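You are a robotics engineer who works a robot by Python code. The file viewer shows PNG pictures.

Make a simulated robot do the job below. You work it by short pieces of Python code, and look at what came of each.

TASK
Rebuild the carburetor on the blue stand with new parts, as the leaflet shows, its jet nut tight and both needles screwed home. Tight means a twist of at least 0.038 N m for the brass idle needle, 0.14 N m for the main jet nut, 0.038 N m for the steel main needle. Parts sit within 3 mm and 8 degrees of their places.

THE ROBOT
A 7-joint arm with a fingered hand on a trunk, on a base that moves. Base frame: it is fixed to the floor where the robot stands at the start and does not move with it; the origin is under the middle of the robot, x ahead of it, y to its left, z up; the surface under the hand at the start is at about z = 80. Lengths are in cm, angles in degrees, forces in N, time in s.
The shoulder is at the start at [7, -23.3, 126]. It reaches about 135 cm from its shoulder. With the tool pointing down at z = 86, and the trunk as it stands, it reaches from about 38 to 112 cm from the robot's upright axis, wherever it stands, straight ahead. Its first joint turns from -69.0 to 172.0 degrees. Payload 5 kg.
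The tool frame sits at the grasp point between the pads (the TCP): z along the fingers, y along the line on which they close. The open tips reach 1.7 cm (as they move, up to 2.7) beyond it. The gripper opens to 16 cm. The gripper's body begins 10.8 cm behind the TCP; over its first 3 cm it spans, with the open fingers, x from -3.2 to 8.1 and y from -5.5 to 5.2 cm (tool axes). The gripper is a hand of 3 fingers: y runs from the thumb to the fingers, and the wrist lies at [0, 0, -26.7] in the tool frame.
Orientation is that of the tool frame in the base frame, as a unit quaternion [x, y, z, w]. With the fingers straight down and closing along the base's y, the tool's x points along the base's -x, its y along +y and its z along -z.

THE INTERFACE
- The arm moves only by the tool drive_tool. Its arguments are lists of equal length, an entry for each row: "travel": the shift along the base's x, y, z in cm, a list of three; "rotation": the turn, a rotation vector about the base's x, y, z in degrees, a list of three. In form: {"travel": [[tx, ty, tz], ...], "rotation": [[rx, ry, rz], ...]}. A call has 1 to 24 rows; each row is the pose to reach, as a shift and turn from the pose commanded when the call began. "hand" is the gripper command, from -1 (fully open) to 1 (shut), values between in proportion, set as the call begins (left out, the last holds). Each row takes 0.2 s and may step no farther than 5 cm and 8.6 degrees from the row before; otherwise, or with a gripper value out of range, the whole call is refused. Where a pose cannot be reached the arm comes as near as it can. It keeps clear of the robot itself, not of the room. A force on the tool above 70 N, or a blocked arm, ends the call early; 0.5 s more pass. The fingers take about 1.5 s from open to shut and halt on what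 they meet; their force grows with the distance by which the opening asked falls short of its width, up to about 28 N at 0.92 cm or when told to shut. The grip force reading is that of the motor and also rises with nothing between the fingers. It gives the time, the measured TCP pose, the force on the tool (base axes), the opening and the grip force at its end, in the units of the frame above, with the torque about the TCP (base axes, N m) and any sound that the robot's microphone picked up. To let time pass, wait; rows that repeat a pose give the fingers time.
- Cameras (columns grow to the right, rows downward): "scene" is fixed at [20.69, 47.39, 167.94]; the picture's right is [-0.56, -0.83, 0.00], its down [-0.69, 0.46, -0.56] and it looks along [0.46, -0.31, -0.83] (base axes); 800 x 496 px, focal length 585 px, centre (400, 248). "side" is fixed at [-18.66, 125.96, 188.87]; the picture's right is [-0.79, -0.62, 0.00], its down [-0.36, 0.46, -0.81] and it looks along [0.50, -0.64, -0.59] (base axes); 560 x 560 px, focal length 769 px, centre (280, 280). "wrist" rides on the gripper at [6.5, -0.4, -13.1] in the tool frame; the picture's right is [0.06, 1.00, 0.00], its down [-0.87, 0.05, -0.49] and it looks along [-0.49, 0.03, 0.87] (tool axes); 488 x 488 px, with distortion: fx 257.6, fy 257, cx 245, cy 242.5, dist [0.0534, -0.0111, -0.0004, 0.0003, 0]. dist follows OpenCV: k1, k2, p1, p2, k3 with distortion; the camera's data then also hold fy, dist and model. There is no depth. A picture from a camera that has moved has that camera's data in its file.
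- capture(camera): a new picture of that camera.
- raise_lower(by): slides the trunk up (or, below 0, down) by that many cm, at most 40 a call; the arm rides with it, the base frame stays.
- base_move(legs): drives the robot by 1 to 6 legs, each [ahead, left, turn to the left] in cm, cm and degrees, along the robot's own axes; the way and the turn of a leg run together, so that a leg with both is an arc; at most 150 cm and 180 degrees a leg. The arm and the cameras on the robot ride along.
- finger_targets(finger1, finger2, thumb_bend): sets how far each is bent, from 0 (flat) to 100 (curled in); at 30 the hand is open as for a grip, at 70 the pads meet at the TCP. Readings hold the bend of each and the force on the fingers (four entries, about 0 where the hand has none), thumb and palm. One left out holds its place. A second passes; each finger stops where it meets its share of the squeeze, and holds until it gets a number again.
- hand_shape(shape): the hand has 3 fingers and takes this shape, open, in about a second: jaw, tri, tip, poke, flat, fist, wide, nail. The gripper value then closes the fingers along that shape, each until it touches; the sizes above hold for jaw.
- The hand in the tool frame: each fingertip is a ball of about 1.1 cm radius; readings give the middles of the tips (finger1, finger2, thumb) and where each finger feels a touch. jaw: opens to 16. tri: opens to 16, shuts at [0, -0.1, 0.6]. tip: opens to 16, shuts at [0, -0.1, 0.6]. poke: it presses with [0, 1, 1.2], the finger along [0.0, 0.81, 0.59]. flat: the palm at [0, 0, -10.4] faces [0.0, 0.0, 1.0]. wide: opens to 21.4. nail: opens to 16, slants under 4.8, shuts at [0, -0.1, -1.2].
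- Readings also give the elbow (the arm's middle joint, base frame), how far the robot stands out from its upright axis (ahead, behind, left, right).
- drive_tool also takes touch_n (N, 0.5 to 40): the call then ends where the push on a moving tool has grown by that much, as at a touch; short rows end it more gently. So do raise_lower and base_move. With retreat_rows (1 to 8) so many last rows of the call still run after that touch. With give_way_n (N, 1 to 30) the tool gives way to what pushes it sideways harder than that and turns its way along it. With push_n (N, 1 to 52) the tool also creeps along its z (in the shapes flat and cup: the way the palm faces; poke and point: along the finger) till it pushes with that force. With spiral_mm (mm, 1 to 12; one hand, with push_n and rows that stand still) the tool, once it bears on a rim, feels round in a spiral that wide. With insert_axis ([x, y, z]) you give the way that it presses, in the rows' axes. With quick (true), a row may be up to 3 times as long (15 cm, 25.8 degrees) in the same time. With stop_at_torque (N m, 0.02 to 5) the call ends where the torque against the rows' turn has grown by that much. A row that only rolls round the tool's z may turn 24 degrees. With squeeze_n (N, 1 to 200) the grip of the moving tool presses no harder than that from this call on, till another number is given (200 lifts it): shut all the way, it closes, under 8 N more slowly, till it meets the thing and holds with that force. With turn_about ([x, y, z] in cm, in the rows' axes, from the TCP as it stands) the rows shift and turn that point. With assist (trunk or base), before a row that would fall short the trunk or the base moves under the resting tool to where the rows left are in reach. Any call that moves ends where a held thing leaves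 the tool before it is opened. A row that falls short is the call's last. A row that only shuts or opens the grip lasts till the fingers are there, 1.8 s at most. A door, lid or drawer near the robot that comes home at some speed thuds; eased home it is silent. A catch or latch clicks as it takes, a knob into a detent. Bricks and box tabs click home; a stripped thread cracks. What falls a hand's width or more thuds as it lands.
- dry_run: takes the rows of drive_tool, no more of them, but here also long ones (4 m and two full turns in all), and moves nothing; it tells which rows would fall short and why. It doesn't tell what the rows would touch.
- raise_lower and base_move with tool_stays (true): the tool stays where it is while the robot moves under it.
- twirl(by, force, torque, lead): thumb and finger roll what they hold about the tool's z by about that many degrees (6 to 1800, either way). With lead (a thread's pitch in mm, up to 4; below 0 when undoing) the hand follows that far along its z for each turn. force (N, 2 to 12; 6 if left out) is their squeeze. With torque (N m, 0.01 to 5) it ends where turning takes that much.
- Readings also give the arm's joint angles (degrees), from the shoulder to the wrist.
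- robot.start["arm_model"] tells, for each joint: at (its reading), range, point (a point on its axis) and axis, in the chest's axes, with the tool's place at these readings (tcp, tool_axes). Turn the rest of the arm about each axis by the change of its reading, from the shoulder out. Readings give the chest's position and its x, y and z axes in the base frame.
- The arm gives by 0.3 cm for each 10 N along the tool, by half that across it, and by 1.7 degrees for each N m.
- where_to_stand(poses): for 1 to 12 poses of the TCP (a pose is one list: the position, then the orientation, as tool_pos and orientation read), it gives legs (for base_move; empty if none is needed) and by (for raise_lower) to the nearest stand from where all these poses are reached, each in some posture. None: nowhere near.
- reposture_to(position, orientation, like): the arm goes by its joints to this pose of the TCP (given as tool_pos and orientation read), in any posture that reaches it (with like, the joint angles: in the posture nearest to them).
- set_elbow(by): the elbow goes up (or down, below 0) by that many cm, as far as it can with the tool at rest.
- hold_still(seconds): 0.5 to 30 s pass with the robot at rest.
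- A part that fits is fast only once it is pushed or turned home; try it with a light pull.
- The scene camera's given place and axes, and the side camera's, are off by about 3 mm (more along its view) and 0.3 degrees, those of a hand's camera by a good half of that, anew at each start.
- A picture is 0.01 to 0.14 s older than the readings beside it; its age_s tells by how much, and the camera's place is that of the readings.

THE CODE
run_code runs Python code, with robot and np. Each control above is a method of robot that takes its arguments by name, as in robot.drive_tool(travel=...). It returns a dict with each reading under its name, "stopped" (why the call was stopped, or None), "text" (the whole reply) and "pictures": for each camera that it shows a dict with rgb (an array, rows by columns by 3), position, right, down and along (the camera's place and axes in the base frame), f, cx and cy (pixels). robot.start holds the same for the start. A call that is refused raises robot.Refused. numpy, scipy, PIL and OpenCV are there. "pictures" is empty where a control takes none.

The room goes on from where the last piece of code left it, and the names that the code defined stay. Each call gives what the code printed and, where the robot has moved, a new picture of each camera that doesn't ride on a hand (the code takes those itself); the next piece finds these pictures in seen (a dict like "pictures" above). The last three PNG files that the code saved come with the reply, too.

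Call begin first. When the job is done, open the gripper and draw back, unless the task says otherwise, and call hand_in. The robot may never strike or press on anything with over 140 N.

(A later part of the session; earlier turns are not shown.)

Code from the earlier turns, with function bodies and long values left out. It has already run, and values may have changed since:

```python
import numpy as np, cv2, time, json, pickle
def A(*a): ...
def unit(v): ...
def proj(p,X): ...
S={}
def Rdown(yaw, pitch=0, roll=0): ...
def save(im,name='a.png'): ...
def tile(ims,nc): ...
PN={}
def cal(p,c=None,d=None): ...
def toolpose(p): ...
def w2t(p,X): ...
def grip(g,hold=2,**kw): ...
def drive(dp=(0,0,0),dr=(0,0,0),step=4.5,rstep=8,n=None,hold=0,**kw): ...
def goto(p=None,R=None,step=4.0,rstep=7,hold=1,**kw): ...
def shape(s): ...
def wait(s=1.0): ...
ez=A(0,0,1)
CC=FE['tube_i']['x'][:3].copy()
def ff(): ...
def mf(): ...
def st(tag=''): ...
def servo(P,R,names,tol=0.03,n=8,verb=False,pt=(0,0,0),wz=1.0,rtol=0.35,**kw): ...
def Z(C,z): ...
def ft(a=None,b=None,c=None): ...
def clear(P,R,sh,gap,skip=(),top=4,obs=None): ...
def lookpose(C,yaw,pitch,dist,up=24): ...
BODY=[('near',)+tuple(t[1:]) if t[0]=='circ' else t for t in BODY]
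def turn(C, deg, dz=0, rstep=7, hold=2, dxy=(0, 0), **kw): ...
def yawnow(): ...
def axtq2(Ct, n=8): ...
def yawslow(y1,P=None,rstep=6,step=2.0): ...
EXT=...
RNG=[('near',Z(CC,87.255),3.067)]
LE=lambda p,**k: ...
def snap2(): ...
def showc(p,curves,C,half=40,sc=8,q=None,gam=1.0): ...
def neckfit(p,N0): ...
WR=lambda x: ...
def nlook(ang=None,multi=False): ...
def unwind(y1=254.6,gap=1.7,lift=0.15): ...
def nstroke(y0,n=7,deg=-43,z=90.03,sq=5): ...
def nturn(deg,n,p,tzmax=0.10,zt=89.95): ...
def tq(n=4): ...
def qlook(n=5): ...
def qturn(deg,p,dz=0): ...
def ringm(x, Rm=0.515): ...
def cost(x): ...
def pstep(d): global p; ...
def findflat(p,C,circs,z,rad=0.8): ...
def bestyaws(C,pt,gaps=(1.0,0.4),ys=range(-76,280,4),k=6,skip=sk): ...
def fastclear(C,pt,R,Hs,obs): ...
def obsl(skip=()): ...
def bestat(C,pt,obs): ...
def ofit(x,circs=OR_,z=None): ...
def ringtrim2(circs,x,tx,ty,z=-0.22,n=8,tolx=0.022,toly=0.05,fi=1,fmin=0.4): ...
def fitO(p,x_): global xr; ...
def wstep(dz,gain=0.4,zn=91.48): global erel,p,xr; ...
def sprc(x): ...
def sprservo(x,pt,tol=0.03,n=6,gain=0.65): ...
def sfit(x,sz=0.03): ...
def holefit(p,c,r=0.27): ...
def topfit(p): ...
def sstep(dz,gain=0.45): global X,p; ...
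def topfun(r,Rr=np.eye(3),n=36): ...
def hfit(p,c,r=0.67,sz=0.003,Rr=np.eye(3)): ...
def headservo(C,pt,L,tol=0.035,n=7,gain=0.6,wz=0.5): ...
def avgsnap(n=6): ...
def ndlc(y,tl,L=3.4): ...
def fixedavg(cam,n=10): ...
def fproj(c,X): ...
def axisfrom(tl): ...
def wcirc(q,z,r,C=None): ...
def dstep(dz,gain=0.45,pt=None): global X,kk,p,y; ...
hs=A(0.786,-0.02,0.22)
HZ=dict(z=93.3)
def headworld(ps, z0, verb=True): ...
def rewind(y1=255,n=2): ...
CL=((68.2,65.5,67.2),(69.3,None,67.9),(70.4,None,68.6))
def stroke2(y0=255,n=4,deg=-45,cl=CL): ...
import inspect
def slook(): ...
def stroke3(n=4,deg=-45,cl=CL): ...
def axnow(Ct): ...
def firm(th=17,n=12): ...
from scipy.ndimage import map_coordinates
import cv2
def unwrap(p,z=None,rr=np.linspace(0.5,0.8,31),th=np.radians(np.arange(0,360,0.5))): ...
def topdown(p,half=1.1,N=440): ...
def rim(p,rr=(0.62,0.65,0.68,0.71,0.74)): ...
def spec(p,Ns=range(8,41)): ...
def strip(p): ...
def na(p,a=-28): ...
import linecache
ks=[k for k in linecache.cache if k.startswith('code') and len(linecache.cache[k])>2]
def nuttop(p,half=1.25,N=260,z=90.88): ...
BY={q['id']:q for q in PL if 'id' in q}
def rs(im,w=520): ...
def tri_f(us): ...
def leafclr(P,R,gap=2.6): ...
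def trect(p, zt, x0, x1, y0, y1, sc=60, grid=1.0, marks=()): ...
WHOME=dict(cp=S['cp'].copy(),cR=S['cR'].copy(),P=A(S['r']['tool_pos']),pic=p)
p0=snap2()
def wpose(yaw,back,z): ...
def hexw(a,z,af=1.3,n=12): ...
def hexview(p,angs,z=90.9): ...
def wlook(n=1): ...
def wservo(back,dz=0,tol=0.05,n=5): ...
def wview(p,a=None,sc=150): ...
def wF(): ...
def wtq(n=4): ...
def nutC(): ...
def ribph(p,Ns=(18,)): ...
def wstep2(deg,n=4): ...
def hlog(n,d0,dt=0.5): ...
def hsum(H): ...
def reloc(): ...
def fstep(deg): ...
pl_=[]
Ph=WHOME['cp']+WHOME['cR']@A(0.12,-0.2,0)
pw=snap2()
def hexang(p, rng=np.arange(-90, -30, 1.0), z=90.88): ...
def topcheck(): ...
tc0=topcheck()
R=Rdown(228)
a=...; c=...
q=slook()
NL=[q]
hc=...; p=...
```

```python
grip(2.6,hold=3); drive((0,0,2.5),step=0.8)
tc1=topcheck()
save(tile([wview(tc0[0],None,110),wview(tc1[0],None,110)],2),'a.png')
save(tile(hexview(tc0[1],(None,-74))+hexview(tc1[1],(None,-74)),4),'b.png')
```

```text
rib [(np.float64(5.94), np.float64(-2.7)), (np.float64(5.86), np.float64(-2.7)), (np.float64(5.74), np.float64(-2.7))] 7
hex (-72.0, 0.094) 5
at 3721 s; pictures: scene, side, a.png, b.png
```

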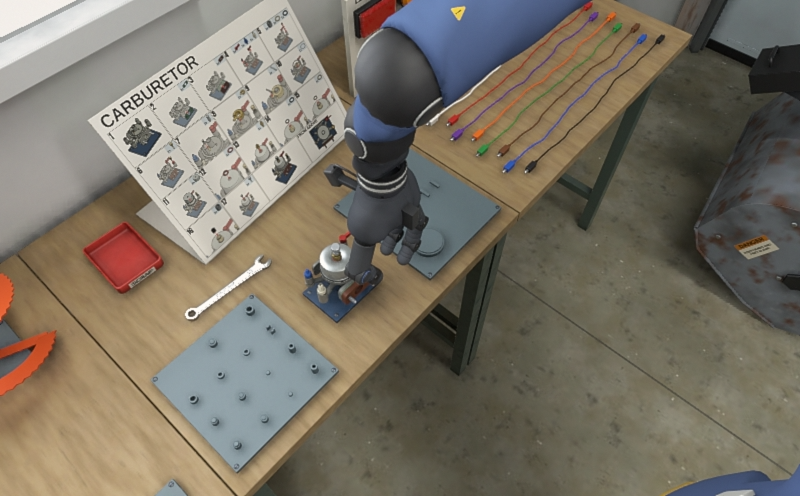

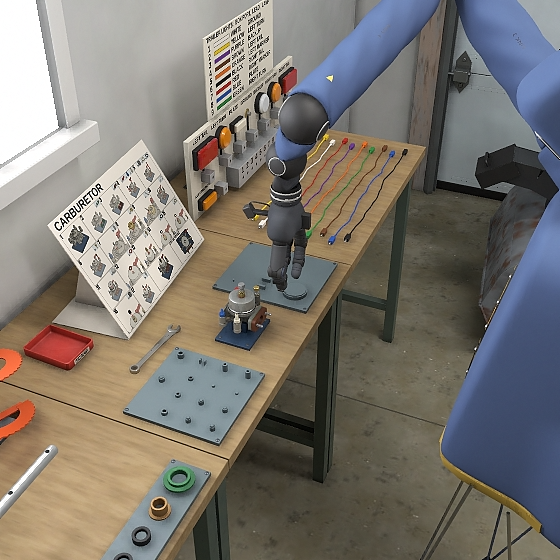

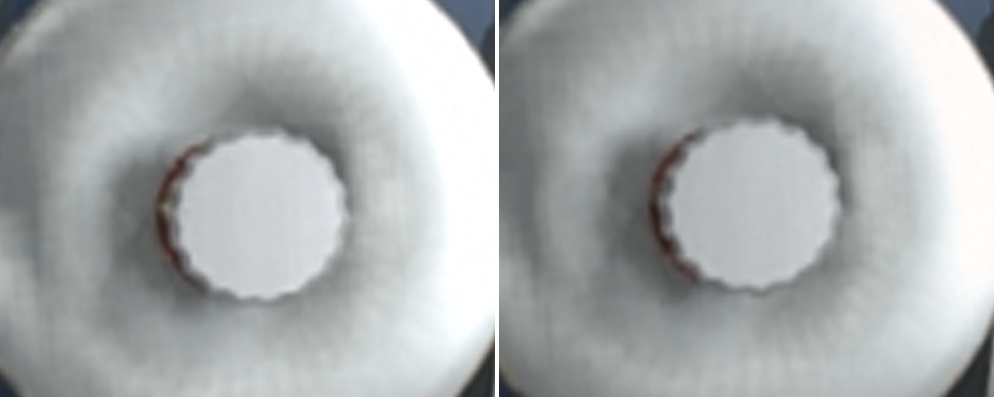

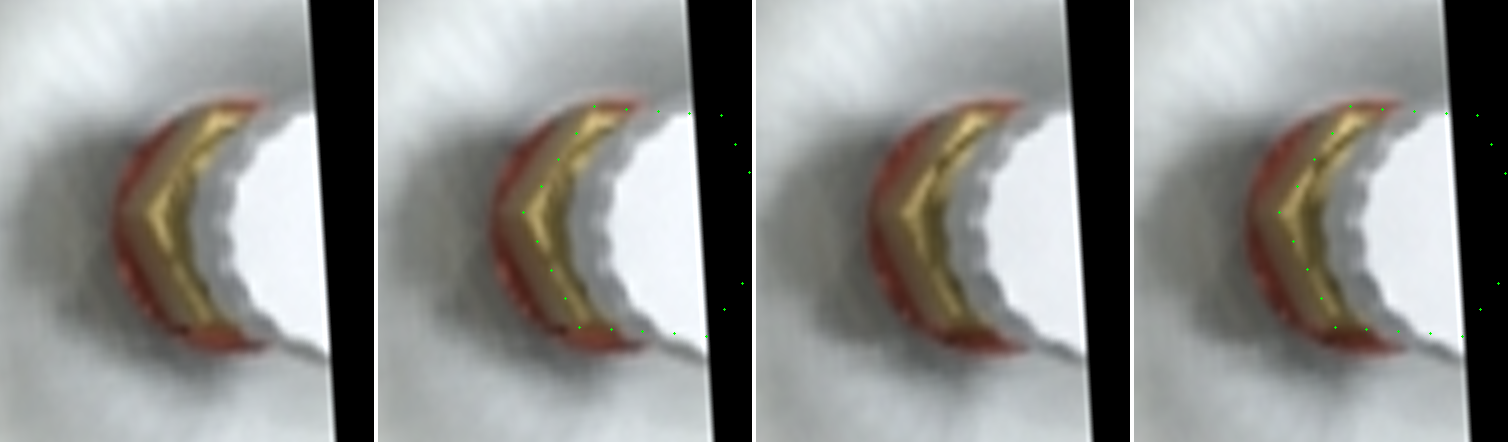

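```python
grip(2.3,hold=2)
R=Rdown(222); goto(Z(CC,96.5)-R@hs,R,step=2,rstep=7); goto(Z(CC,HZ['z']+1.0)-R@hs,R,step=1); drive(hold=1)
p=servo(Z(CC,HZ['z']),R,LE,pt=A(0.78,0.05,0.16),tol=0.05,wz=0.6,n=5)
grip(0.95,hold=3); drive(hand=1,squeeze_n=18,hold=5); st()
for i in range(3):
    F=A(wait(0.5)['mean force'])
    if np.linalg.norm(F[:2])<2: break
    drive(Z(np.clip(F[:2]*0.018,-0.12,0.12),0),step=0.5,hold=3); print(mf(),ff())
q=slook(); hc=A(q['c'][0]+0.02,q['c'][1],0.5); NL=[q]
for i in range(4):
    F=A(mf()); d=S['cR']@A(np.clip((hc[0]-0.80)*0.5,-0.04,0.04),0,0)
    turn(S['cp']+S['cR']@hc,-4,dxy=d[:2]+np.clip(F[:2]*0.008,-0.03,0.03),hold=0); snd=[S['r'].get('sound')]; o=[axnow(hc)]
    for j in range(3): wait(0.5); o.append(axnow(hc)); snd.append(S['r'].get('sound'))
    p=snap2(); k=LE(p); c_=w2t(p,Z(CC,HZ['z'])); NL.append(p)
    print(round(yawnow()%360,1),np.round(o,2),'mean %.3f'%np.mean(o),[ff()[k] for k in (0,4)],mf(),[s for s in snd if s],k,c_.round(2))
    if k>=7: hc=A(c_[0]+0.02,c_[1],0.5)
    if np.mean(o)>0.085: break
grip(2.6,hold=3); drive((0,0,2.5),step=0.8)
tc2=topcheck()
save(tile([strip(p) for p in NL],1),'a.png')
save(tile(hexview(tc1[1],(None,-74))+hexview(tc2[1],(None,-74)),4),'b.png')
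```

```text
servo end [ 0.015 -0.019  0.019] [ 0.001 -0.169 -0.145] it 4 n 11
 z 93.14 gap 0.56 gf 18.3 ff [9.5, 0.0, 0.0, 0.1, 13.2, 0.1] F [-2.16, 2.11, 0.32] T [-0.02, -0.02, 0.0] tips [[1.5, 1.58, 0.6], [-1.54, 0.18, 0.25], [-0.06, -1.31, 0.38]]  {'touch': [[1.13, 0.82, 0.6], None, [0.44, -0.49, 0.41]]}
[-1.68, 2.44, 0.24] [11.3, 0.0, 0.1, 0.0, 14.5, 0.1]
[-1.51, 2.0, 0.92] [11.6, 0.1, 0.0, 0.1, 14.4, 0.0]
[-1.26, 2.3, 1.19] [11.6, 0.1, 0.1, 0.1, 14.3, 0.0]
yaw 222 11 c [0.81 0.24 0.18] head [0.85 0.25] 13 ff [11.6, 14.3] F [-1.26, 2.3, 1.19] Tz 0.03 tz [0.67, 0.4]  
218.0 [0.01 0.02 0.01 0.01] mean 0.013 [8.2, 6.9] [0.55, -0.67, 0.95] [] 11 [0.8  0.21 0.18]
214.0 [0.03 0.03 0.06 0.02] mean 0.035 [8.7, 7.0] [2.06, -0.69, 0.75] [] 10 [0.81 0.21 0.19]
210.0 [ 0.03 -0.03 -0.   -0.  ] mean -0.001 [7.0, 6.5] [-0.58, -0.79, 0.21] [] 11 [0.73 0.21 0.14]
206.0 [0.02 0.01 0.03 0.01] mean 0.017 [12.0, 11.4] [1.73, 1.03, 0.71] [] 11 [0.77 0.23 0.16]
rib [(np.float64(6.21), np.float64(-2.4)), (np.float64(5.43), np.float64(-2.4)), (np.float64(6.2), np.float64(-2.4))] 7
hex (-73.0, 0.088) 6
at 3752 s; pictures: scene, side, a.png, b.png
```

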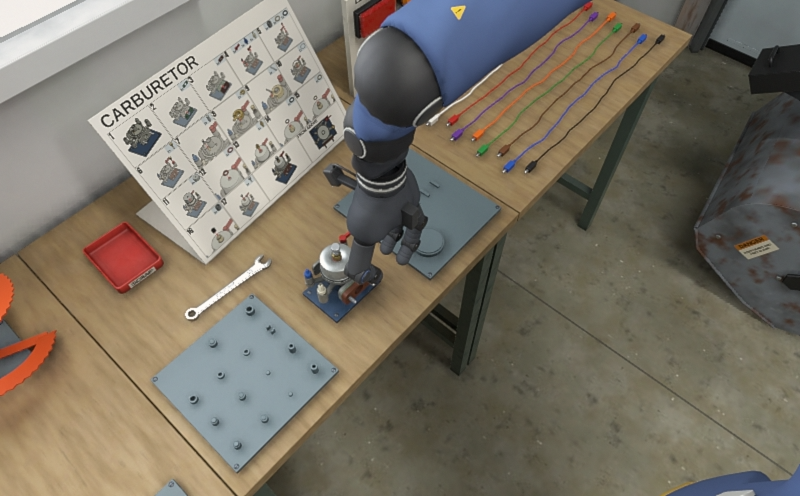

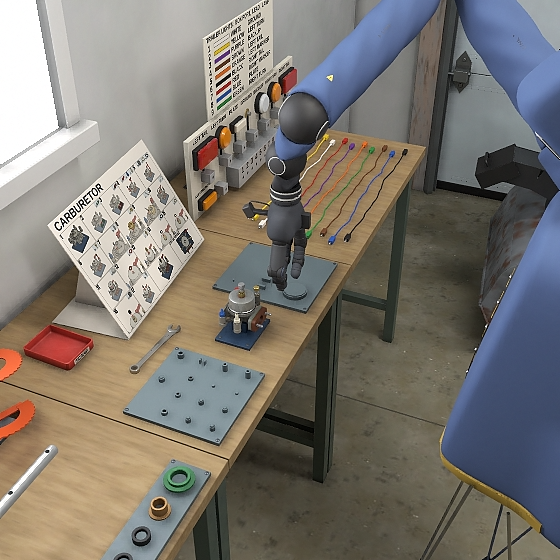

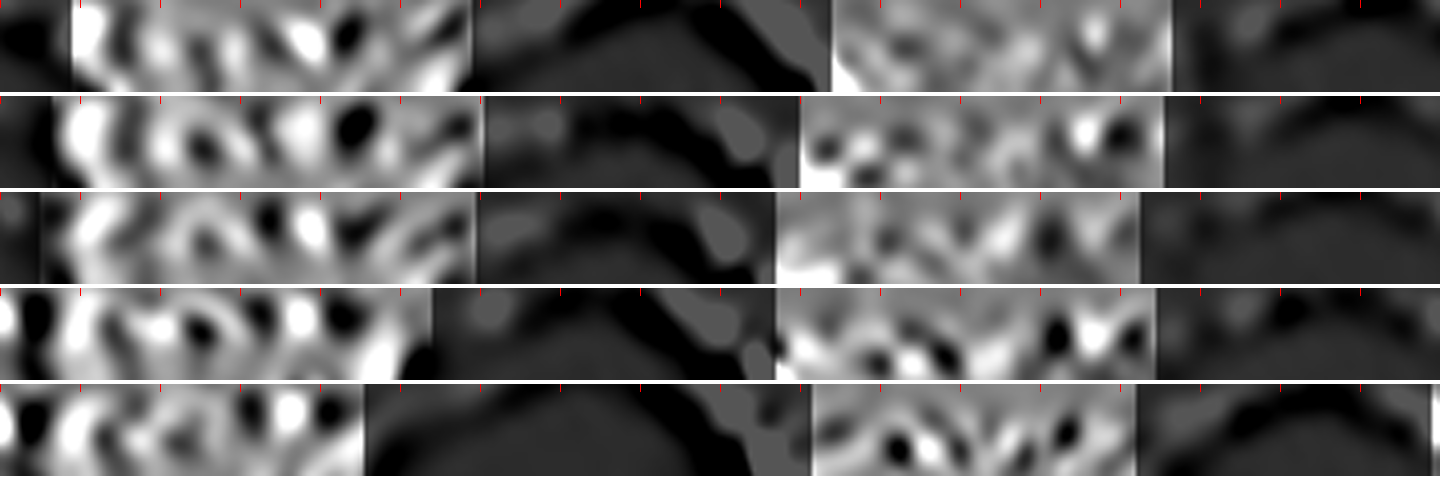

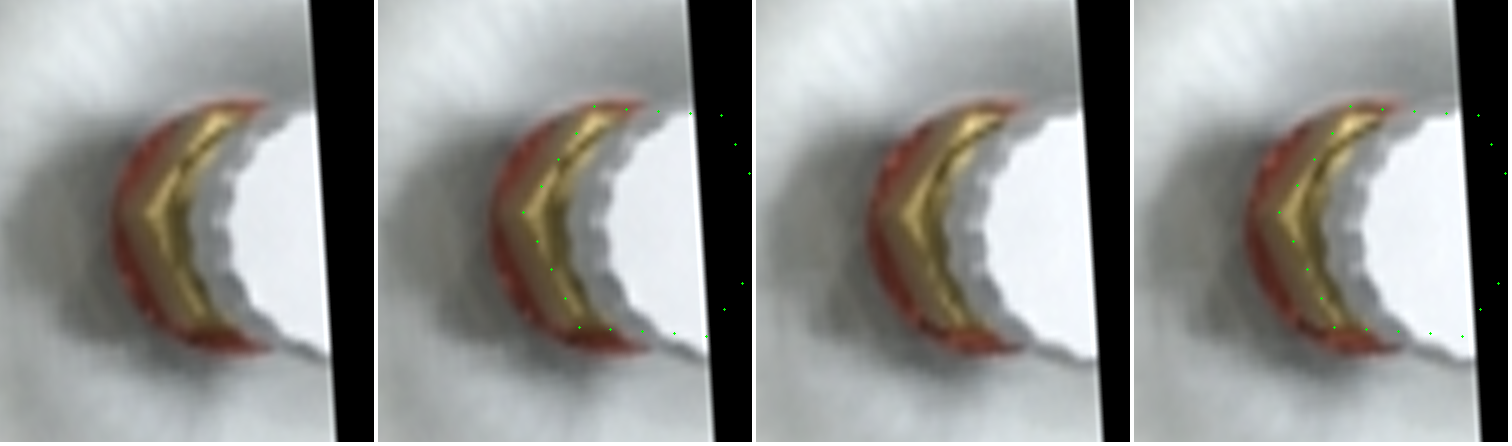

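```python
grip(2.3,hold=2)
R=Rdown(227); goto(Z(CC,96.5)-R@hs,R,step=2,rstep=7); goto(Z(CC,HZ['z']+1.0)-R@hs,R,step=1); drive(hold=1)
p=servo(Z(CC,HZ['z']),R,LE,pt=A(0.78,0.05,0.11),tol=0.05,wz=0.7,n=5)
grip(0.95,hold=3); drive(hand=1,squeeze_n=26,hold=6); st()
F=A(wait(0.5)['mean force'])
if np.linalg.norm(F[:2])>2.5: drive(Z(np.clip(F[:2]*0.018,-0.12,0.12),0),step=0.5,hold=3); print(mf(),ff())
q=slook(); hc=A(q['c'][0]+0.02,q['c'][1],0.5); NL=[q]; TT=[]
for i in range(4):
    F=A(mf()); d=S['cR']@A(np.clip((hc[0]-0.80)*0.5,-0.04,0.04),0,0)
    turn(S['cp']+S['cR']@hc,-4.5,dxy=d[:2]+np.clip(F[:2]*0.008,-0.03,0.03),hold=0); snd=[S['r'].get('sound')]; o=[axnow(hc)]
    for j in range(3): wait(0.5); o.append(axnow(hc)); snd.append(S['r'].get('sound'))
    p=snap2(); k=LE(p); c_=w2t(p,Z(CC,HZ['z'])); NL.append(p); TT.append(np.mean(o))
    print(round(yawnow()%360,1),np.round(o,2),'mean %.3f'%np.mean(o),[ff()[k] for k in (0,4)],mf(),[s for s in snd if s],k,c_.round(2))
    if k>=7: hc=A(c_[0]+0.02,c_[1],0.5)
    if np.mean(o)>0.09: break
grip(2.6,hold=3); drive((0,0,2.5),step=0.8)
tc3=topcheck()
save(tile([strip(p) for p in NL],1),'a.png')
save(tile(hexview(tc2[1],(None,-74))+hexview(tc3[1],(None,-74)),4),'b.png')
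```

```text
servo end [-0.009  0.002  0.015] [0.125 0.045 0.03 ] it 2 n 10
 z 92.9 gap 0.59 gf 26.3 ff [14.8, 0.0, 0.1, 0.0, 20.2, 0.0] F [-3.16, 1.97, -0.08] T [-0.02, 0.0, 0.07] tips [[1.47, 1.47, 0.54], [-1.52, -0.04, 0.03], [0.06, -1.23, 0.34]]  {'touch': [[1.09, 0.82, 0.66], None, [0.37, -0.55, 0.33]]}
[-3.12, 0.73, 0.42] [15.3, 0.0, 0.1, 0.1, 20.5, 0.0]
yaw 227 10 c [0.81 0.23 0.07] head [0.84 0.22] 12 ff [15.3, 20.5] F [-3.12, 0.73, 0.42] Tz 0.02 tz [0.62, 0.35]  
222.5 [0.06 0.04 0.07 0.09] mean 0.066 [17.6, 23.1] [-3.54, -1.85, 0.11] [] 10 [0.78 0.26 0.08]
218.0 [0.03 0.09 0.09 0.08] mean 0.074 [18.6, 24.2] [-4.49, -0.02, 0.11] [] 10 [0.79 0.25 0.06]
213.5 [0.06 0.03 0.01 0.07] mean 0.042 [19.8, 24.4] [-2.41, 1.84, -0.12] [] 10 [0.78 0.24 0.06]
209.0 [ 0.    0.04  0.02 -0.  ] mean 0.017 [20.2, 21.1] [1.67, 1.28, 0.46] [] 9 [0.73 0.28 0.06]
rib [(np.float64(6.23), np.float64(-4.2)), (np.float64(5.96), np.float64(-4.1)), (np.float64(5.71), np.float64(-4.2))] 7
hex (-74.0, 0.095) 6
at 3780 s; pictures: scene, side, a.png, b.png
```

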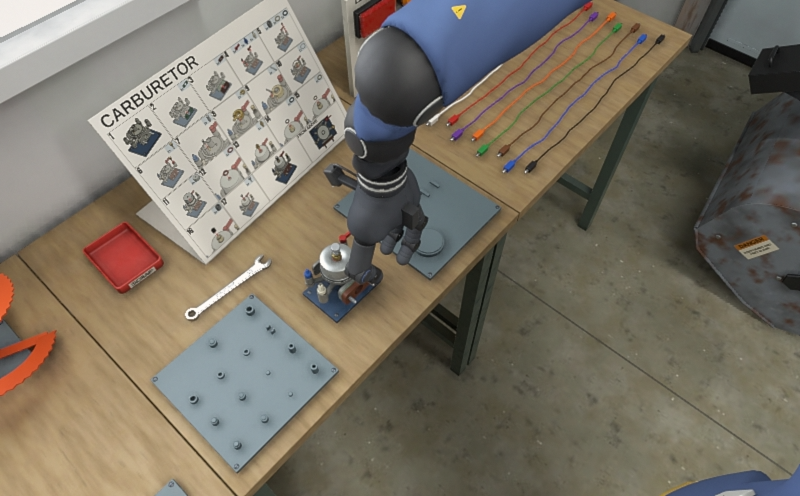

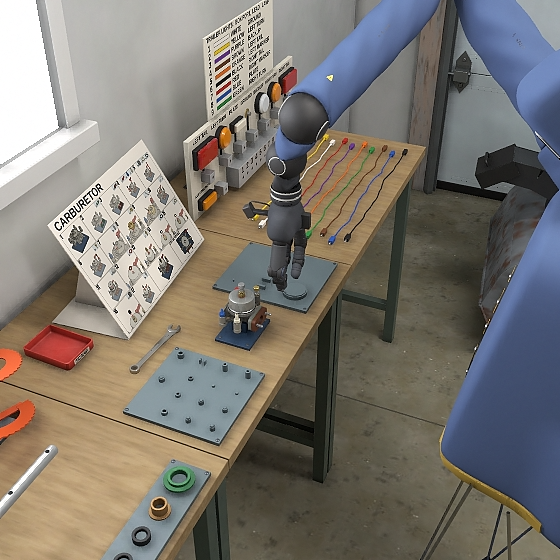

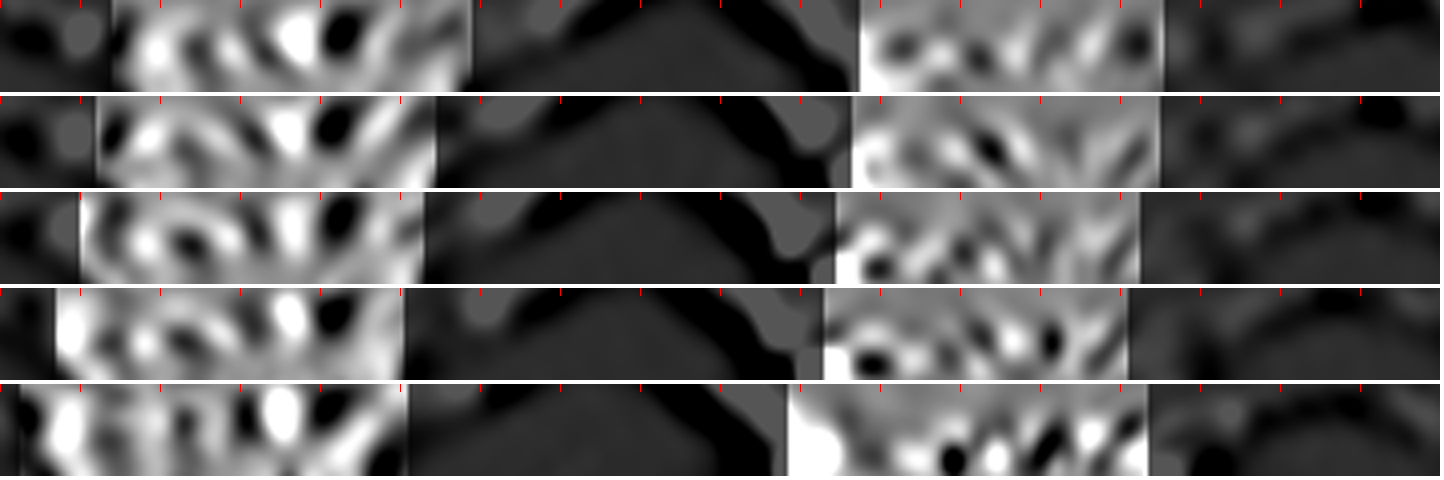

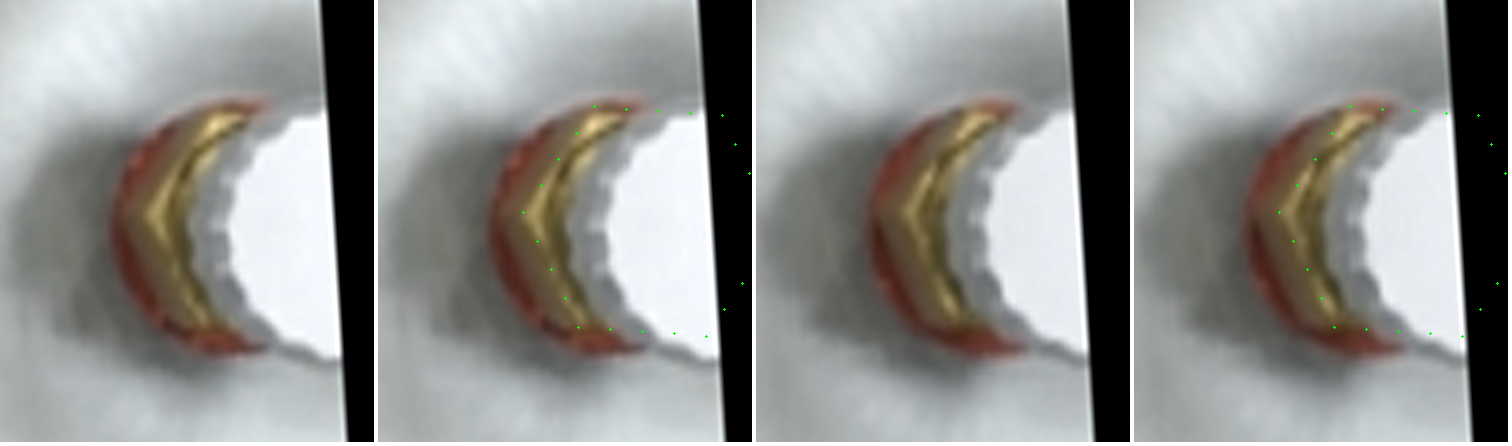

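```python
for i in range(1140,1310):
    q=BY.get(i)
    if q is not None and 'nx' in q and 'd' in q:
        P,R=toolpose(q); tp=np.array(q['tips']); op=tp[0][1]-tp[2][1]
        if op>3.5: print(i,'yaw %.0f'%(np.degrees(np.arctan2(-R[1,0],-R[0,0]))%360),np.round(q['nx'][:4]-A(CC[0],CC[1],0,0),3),q['fit']['inl'],round(op,1))
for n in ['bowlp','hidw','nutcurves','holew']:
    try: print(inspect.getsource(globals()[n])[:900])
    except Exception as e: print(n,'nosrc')
print([ (type(e),len(e)) for e in (BODY,RNG,EXT)])
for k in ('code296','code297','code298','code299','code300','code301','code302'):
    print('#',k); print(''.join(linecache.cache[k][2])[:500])
```

```text
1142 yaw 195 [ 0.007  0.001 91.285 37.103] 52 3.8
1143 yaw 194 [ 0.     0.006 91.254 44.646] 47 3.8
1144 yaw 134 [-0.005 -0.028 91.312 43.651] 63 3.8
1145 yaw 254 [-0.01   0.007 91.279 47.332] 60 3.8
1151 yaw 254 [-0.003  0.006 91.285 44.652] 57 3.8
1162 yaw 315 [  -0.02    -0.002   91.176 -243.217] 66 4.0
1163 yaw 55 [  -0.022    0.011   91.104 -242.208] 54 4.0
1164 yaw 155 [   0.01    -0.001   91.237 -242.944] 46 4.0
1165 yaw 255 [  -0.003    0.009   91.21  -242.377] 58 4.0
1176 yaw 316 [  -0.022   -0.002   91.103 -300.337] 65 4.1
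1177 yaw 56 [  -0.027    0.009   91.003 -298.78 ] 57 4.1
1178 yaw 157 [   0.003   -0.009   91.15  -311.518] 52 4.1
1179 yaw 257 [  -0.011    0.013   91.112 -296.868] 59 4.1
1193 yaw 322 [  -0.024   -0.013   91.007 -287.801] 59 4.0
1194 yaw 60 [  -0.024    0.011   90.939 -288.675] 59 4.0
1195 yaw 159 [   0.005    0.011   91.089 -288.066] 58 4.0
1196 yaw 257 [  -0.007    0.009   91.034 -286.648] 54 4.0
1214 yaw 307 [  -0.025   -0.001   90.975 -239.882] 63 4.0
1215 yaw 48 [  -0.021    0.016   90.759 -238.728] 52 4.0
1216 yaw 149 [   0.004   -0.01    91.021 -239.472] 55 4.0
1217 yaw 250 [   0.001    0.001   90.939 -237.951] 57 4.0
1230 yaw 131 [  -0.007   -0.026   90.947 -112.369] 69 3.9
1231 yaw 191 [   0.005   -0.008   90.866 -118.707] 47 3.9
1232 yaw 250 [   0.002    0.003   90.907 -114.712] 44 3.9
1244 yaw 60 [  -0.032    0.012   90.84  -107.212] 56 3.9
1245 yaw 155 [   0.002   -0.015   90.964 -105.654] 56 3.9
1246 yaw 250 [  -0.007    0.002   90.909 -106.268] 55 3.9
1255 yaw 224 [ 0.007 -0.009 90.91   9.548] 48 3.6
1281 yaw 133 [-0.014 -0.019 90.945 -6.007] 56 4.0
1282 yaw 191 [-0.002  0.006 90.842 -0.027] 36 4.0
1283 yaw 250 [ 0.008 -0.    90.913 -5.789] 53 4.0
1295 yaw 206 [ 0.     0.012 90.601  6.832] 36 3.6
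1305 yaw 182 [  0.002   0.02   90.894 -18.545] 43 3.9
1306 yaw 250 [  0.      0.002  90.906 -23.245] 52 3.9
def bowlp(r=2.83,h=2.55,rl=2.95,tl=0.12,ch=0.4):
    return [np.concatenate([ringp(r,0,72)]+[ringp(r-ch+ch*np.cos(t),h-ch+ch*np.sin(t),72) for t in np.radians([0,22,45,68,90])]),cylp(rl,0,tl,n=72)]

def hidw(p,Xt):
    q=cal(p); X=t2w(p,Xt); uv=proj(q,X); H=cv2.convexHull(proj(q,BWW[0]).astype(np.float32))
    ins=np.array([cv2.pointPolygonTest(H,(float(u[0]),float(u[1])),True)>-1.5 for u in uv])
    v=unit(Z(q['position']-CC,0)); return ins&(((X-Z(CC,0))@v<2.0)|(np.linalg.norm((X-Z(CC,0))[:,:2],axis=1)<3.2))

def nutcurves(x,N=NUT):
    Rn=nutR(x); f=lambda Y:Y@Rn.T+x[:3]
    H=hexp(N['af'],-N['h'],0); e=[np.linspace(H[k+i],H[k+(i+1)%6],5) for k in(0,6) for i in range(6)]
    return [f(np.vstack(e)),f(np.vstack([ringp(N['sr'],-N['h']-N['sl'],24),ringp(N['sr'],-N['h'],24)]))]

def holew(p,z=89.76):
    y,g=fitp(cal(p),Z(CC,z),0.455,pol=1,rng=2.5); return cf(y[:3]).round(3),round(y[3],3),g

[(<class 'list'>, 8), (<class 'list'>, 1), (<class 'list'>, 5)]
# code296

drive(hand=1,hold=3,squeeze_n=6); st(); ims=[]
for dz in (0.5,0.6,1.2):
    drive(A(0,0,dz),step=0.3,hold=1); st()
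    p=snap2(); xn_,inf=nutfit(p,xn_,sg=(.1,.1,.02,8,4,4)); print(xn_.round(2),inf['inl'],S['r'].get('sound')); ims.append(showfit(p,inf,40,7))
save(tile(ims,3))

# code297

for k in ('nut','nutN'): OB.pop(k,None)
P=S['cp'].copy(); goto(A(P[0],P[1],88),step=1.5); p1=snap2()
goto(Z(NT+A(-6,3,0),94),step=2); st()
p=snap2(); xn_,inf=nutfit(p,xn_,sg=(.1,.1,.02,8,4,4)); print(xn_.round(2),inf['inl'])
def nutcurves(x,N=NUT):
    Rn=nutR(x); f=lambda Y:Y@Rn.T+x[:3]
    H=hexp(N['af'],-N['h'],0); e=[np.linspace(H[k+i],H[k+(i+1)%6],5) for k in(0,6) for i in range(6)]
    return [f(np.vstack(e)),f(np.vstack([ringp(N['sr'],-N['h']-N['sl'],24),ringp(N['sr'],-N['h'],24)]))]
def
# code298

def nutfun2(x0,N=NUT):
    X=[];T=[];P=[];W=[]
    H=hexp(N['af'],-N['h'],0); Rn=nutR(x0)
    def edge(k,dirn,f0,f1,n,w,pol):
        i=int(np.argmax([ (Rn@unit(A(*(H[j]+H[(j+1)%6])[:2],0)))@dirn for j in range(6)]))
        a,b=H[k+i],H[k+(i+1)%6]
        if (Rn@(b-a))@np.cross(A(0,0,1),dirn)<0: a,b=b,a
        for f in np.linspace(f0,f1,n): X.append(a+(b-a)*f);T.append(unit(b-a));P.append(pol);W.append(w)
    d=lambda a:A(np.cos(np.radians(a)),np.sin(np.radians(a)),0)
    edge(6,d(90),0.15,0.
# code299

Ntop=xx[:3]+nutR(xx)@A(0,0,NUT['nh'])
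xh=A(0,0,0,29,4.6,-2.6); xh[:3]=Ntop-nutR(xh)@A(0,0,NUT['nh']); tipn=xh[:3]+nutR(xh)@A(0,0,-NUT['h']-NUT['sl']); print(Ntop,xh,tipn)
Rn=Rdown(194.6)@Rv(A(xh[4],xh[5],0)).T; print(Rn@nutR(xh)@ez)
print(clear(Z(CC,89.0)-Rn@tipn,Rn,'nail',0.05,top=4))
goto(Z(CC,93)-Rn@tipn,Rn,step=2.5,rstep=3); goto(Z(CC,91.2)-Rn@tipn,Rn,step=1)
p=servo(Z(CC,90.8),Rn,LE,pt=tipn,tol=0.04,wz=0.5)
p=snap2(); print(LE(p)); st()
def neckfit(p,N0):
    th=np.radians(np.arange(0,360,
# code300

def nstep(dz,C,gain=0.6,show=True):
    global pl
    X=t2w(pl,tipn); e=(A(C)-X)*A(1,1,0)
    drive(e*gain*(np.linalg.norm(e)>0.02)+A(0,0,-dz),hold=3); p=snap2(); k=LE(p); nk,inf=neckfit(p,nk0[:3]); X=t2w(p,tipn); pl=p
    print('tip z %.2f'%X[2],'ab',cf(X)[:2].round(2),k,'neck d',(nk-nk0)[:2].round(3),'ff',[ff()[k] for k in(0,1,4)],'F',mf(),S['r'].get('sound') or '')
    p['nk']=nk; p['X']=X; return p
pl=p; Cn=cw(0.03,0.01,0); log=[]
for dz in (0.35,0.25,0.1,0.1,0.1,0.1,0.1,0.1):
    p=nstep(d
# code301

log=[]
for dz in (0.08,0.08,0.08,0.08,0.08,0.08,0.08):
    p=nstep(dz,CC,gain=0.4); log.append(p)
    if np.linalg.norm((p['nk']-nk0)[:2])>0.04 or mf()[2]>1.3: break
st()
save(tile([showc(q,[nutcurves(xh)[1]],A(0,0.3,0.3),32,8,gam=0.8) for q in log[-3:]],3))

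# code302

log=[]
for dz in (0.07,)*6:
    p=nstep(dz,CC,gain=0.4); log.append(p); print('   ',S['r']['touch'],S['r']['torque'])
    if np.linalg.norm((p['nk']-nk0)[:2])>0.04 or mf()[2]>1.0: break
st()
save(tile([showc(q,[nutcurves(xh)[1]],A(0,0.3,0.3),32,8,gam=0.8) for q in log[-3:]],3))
at 3780 s; pictures: none, as the robot has not moved
```

```python
import re
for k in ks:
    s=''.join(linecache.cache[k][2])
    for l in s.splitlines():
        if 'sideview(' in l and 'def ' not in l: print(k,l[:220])
grip(9,hold=4); st()
for a in ((15,40,17),(-50,40,17),(90,40,17),(60,45,18)):
    P,R=lookpose(Z(CC,90.5),a[0],a[1],a[2],26); print(a,P.round(1),clear(P,R,'tip',9,top=2))
```

```text
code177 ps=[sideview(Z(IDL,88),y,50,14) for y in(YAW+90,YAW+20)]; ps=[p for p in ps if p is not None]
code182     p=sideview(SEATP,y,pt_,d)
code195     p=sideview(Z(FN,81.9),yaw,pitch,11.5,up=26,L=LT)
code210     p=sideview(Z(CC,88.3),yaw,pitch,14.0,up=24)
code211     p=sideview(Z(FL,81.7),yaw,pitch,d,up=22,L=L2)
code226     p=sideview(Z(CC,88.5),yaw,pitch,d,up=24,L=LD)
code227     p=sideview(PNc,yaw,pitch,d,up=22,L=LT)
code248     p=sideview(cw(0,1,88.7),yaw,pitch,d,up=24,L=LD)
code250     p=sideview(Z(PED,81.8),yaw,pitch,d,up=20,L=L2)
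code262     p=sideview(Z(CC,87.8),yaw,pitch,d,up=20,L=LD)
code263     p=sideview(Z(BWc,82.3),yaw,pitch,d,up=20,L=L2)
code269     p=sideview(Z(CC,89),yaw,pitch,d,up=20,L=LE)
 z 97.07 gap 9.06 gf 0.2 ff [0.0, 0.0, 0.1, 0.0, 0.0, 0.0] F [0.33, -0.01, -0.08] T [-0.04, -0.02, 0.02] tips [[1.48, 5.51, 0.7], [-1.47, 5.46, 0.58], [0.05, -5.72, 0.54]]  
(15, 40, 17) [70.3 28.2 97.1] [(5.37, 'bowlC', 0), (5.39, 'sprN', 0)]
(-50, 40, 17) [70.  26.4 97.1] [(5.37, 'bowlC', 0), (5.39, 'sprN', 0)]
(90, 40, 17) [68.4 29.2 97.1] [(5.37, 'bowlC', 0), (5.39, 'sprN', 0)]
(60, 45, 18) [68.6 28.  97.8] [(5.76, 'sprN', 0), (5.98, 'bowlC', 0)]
at 3782 s; pictures: scene, side
```

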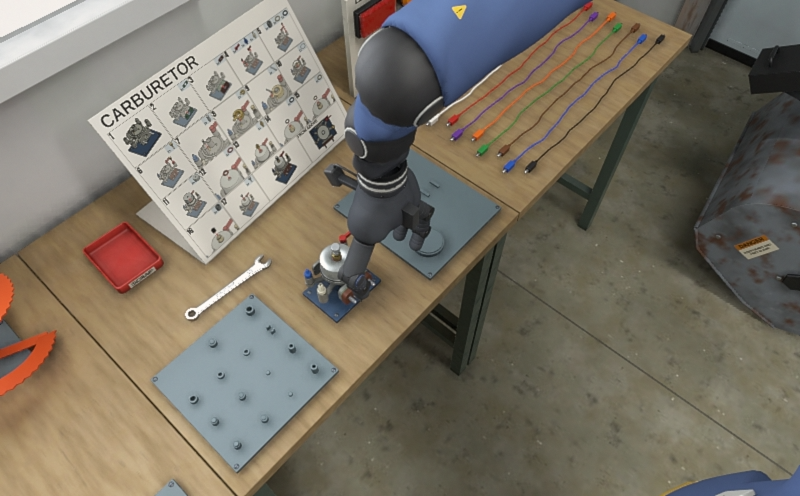

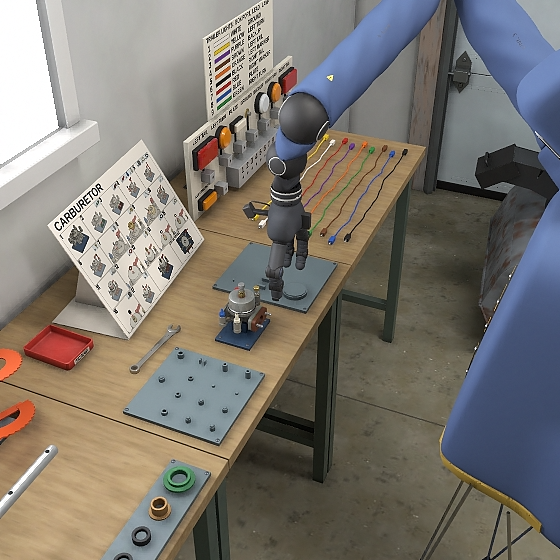

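```python
VS=[]
goto(Z(S['cp'],98),None,step=2)
for yaw in (255,100,15):
    R=Rdown(yaw); P=Z(CC-R@A(-10,0,0),96.5); print(yaw,P.round(1),clear(P,R,'tip',9,top=1),round(leafclr(P,R,9),1))
    yawslow(yaw,A(64,27,100),rstep=8,step=3); goto(Z(P,100),R,step=3); goto(P,R,step=2); drive(hold=2)
    ps_=[snap2() for i in range(4)]; p=ps_[0]; p['rgb']=np.mean([x['rgb'].astype(float) for x in ps_],0).astype(np.uint8); print(LE(p)); VS.append(p)
    goto(Z(P,100),R,step=2)
save(tile([showc(p,[],Z(CC,86.5),90,3,q=cal(p)) for p in VS],3),'a.png')
save(tile([showc(p,[],Z(CC,91.2),22,12,q=cal(p)) for p in VS],3),'b.png')
```

```text
255 [71.3 37.1 96.5] [(8.26, 'crmN', 2)] 16.4
8
100 [70.4 17.6 96.5] [(7.61, 'idlN', 1)] 22.8
8
15 [59.  24.9 96.5] [(8.34, 'bowlC', 1)] 32.8
16
at 3805 s; pictures: scene, side, a.png, b.png
```

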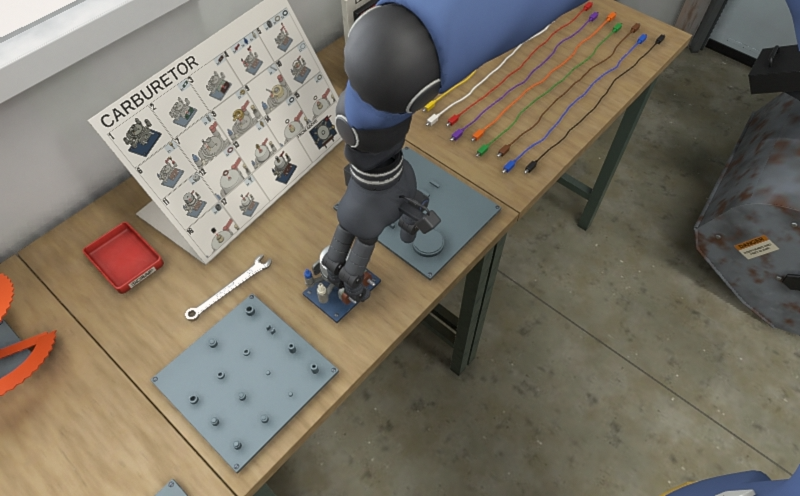

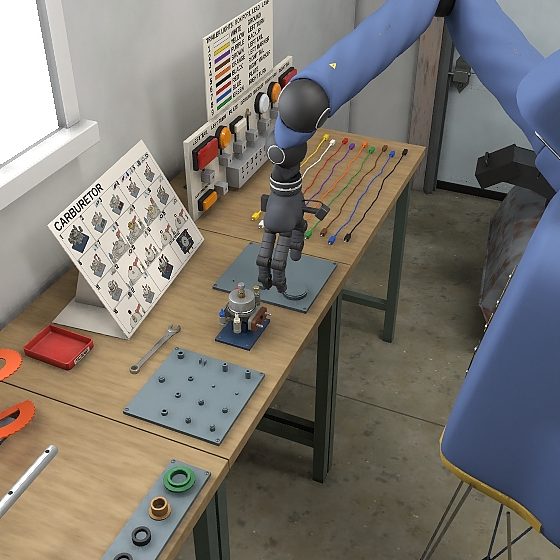

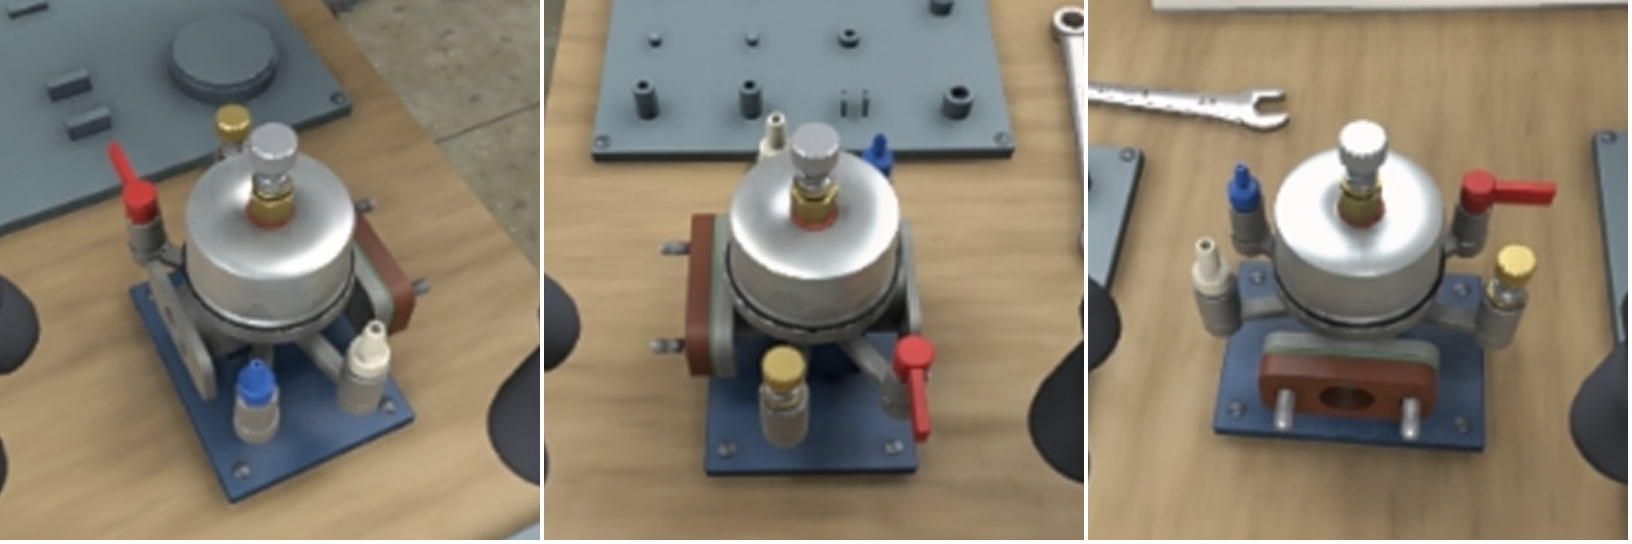

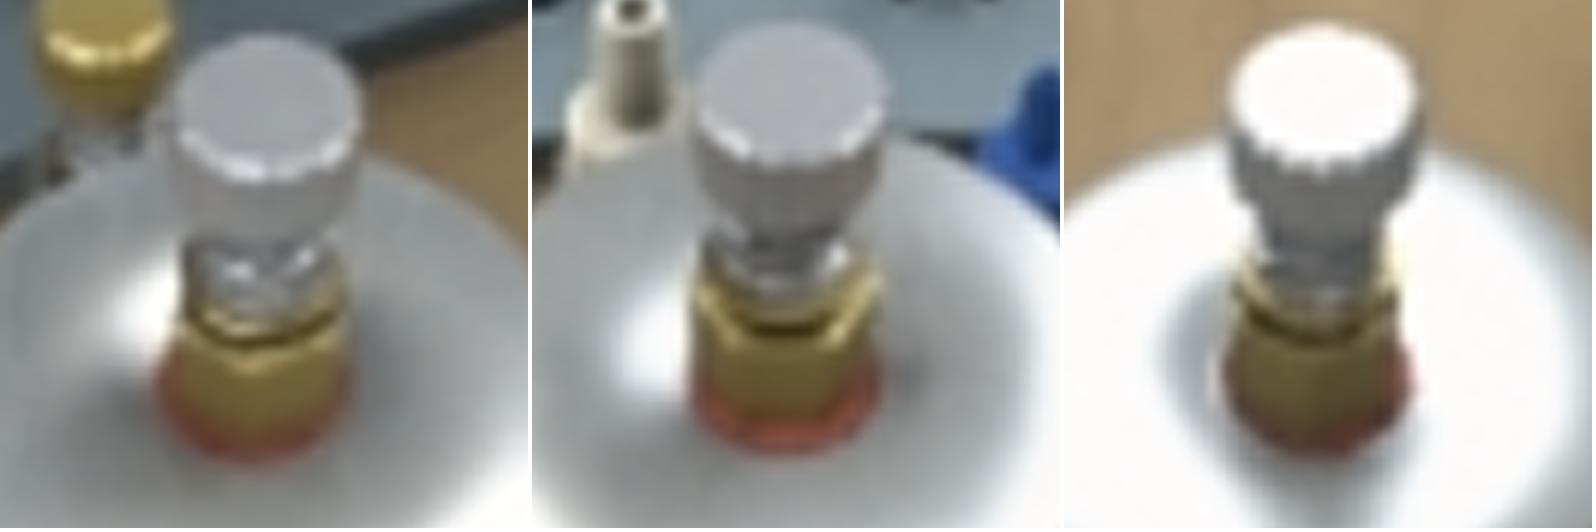

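```python
goto(A(56,18,110),Rdown(15),step=3); drive(hand=-1,hold=6); wait(3); st()
f=fixedavg('scene',4); g=fixedavg('side',4)
s0=robot.start['pictures']
u8=lambda a:np.clip(a,0,255).astype(np.uint8)
save(tile([s0['scene']['rgb'],u8(f['rgb'])],2),'a.png')
save(tile([rs(PN[1],520),rs(PN[17],520),rs(showc(VS[2],[],Z(CC,86.5),90,3,q=cal(VS[2])),430)],3) if False else np.hstack([cv2.resize(np.ascontiguousarray(x),(520,460),interpolation=cv2.INTER_CUBIC) for x in (PN[1],PN[17],u8(f['rgb'][220:330,280:404]))]),'b.png')
```

```text
z 109.9 gap 15.93 gf 0.0 ff [0.1, 0.1, 0.0, 0.0, 0.0, 0.0] F [0.12, 0.07, 0.17] T [0.01, -0.01, -0.02] tips [[1.46, 9.05, 0.6], [-1.56, 9.09, 0.6], [-0.01, -9.2, 0.5]]
at 3812 s; pictures: scene, side, a.png, b.png
```

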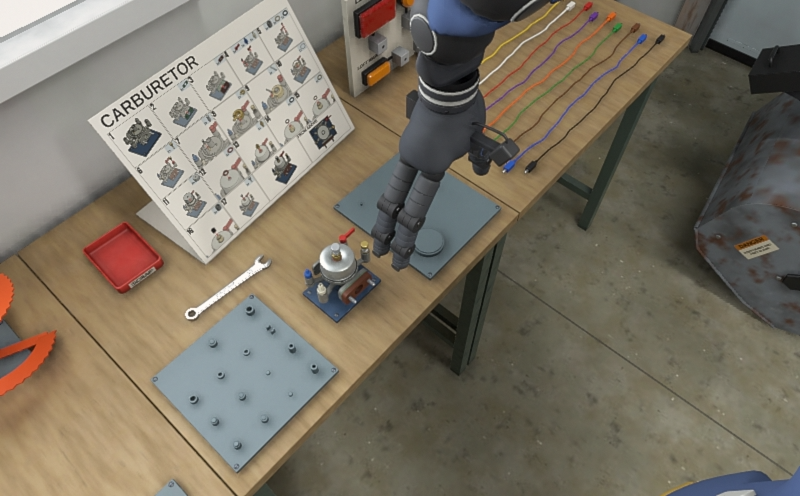

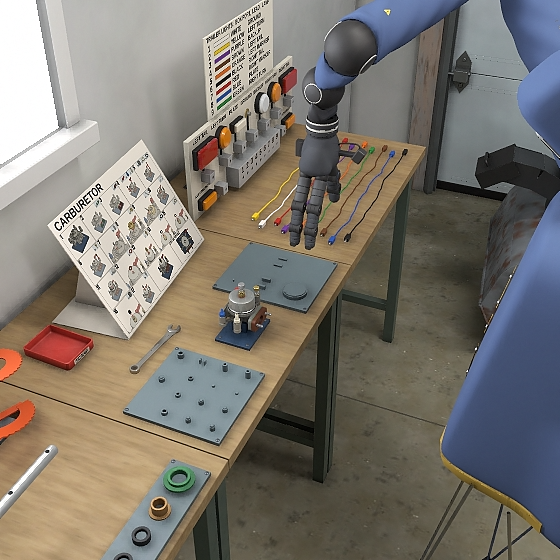

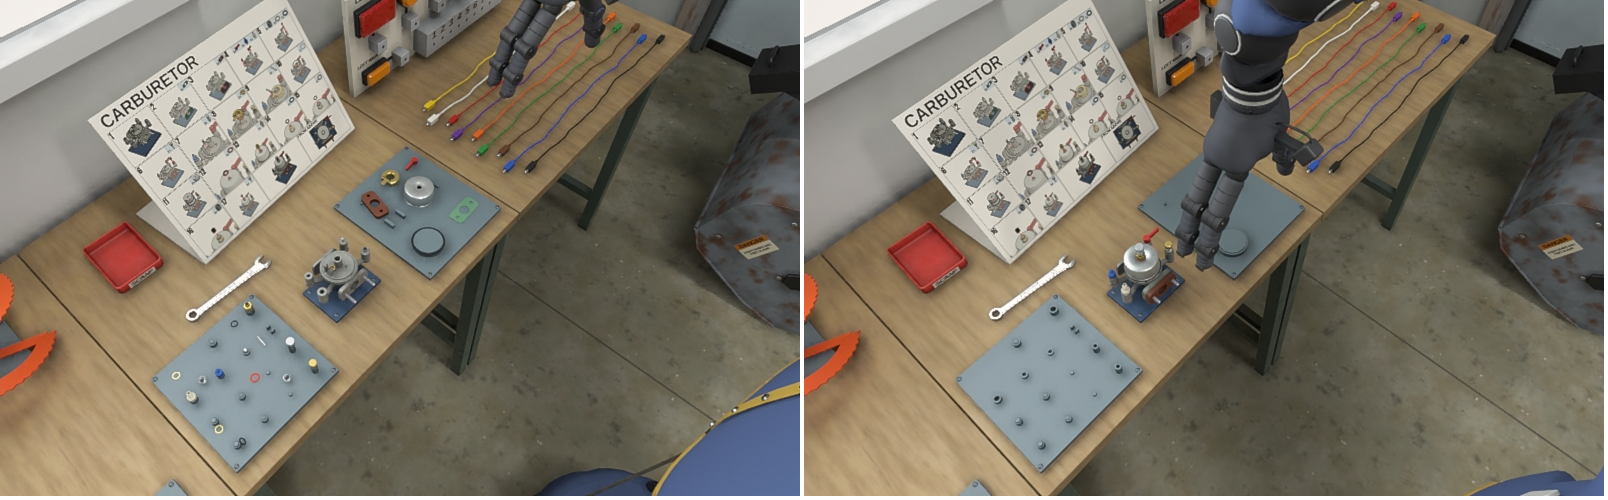

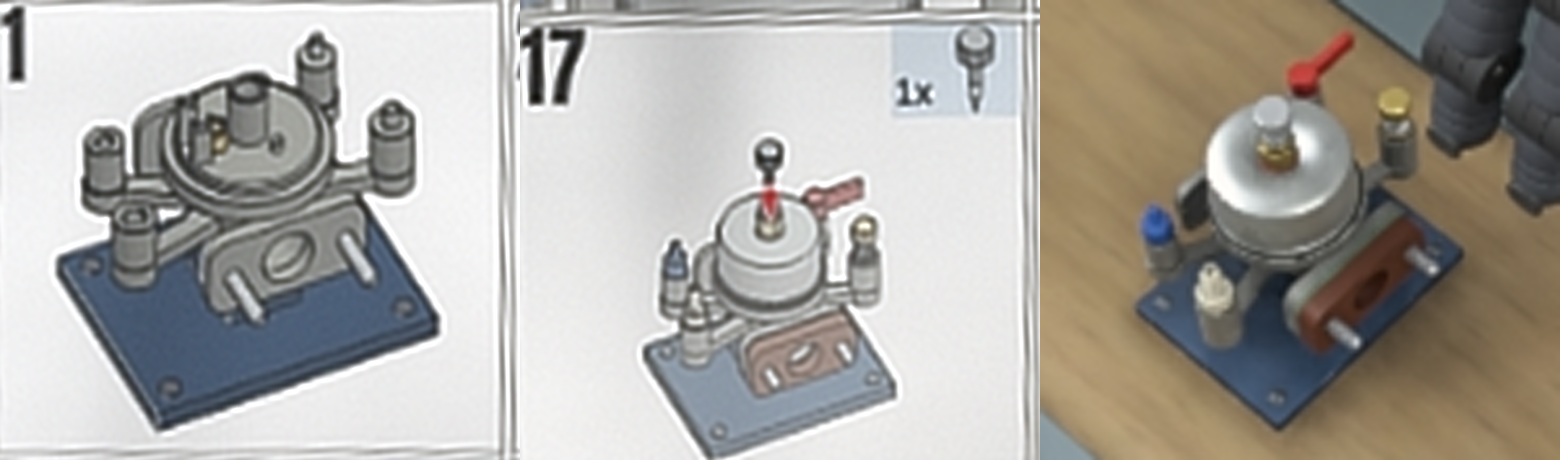

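Request:
hand_in()

```text
Handed in.
```

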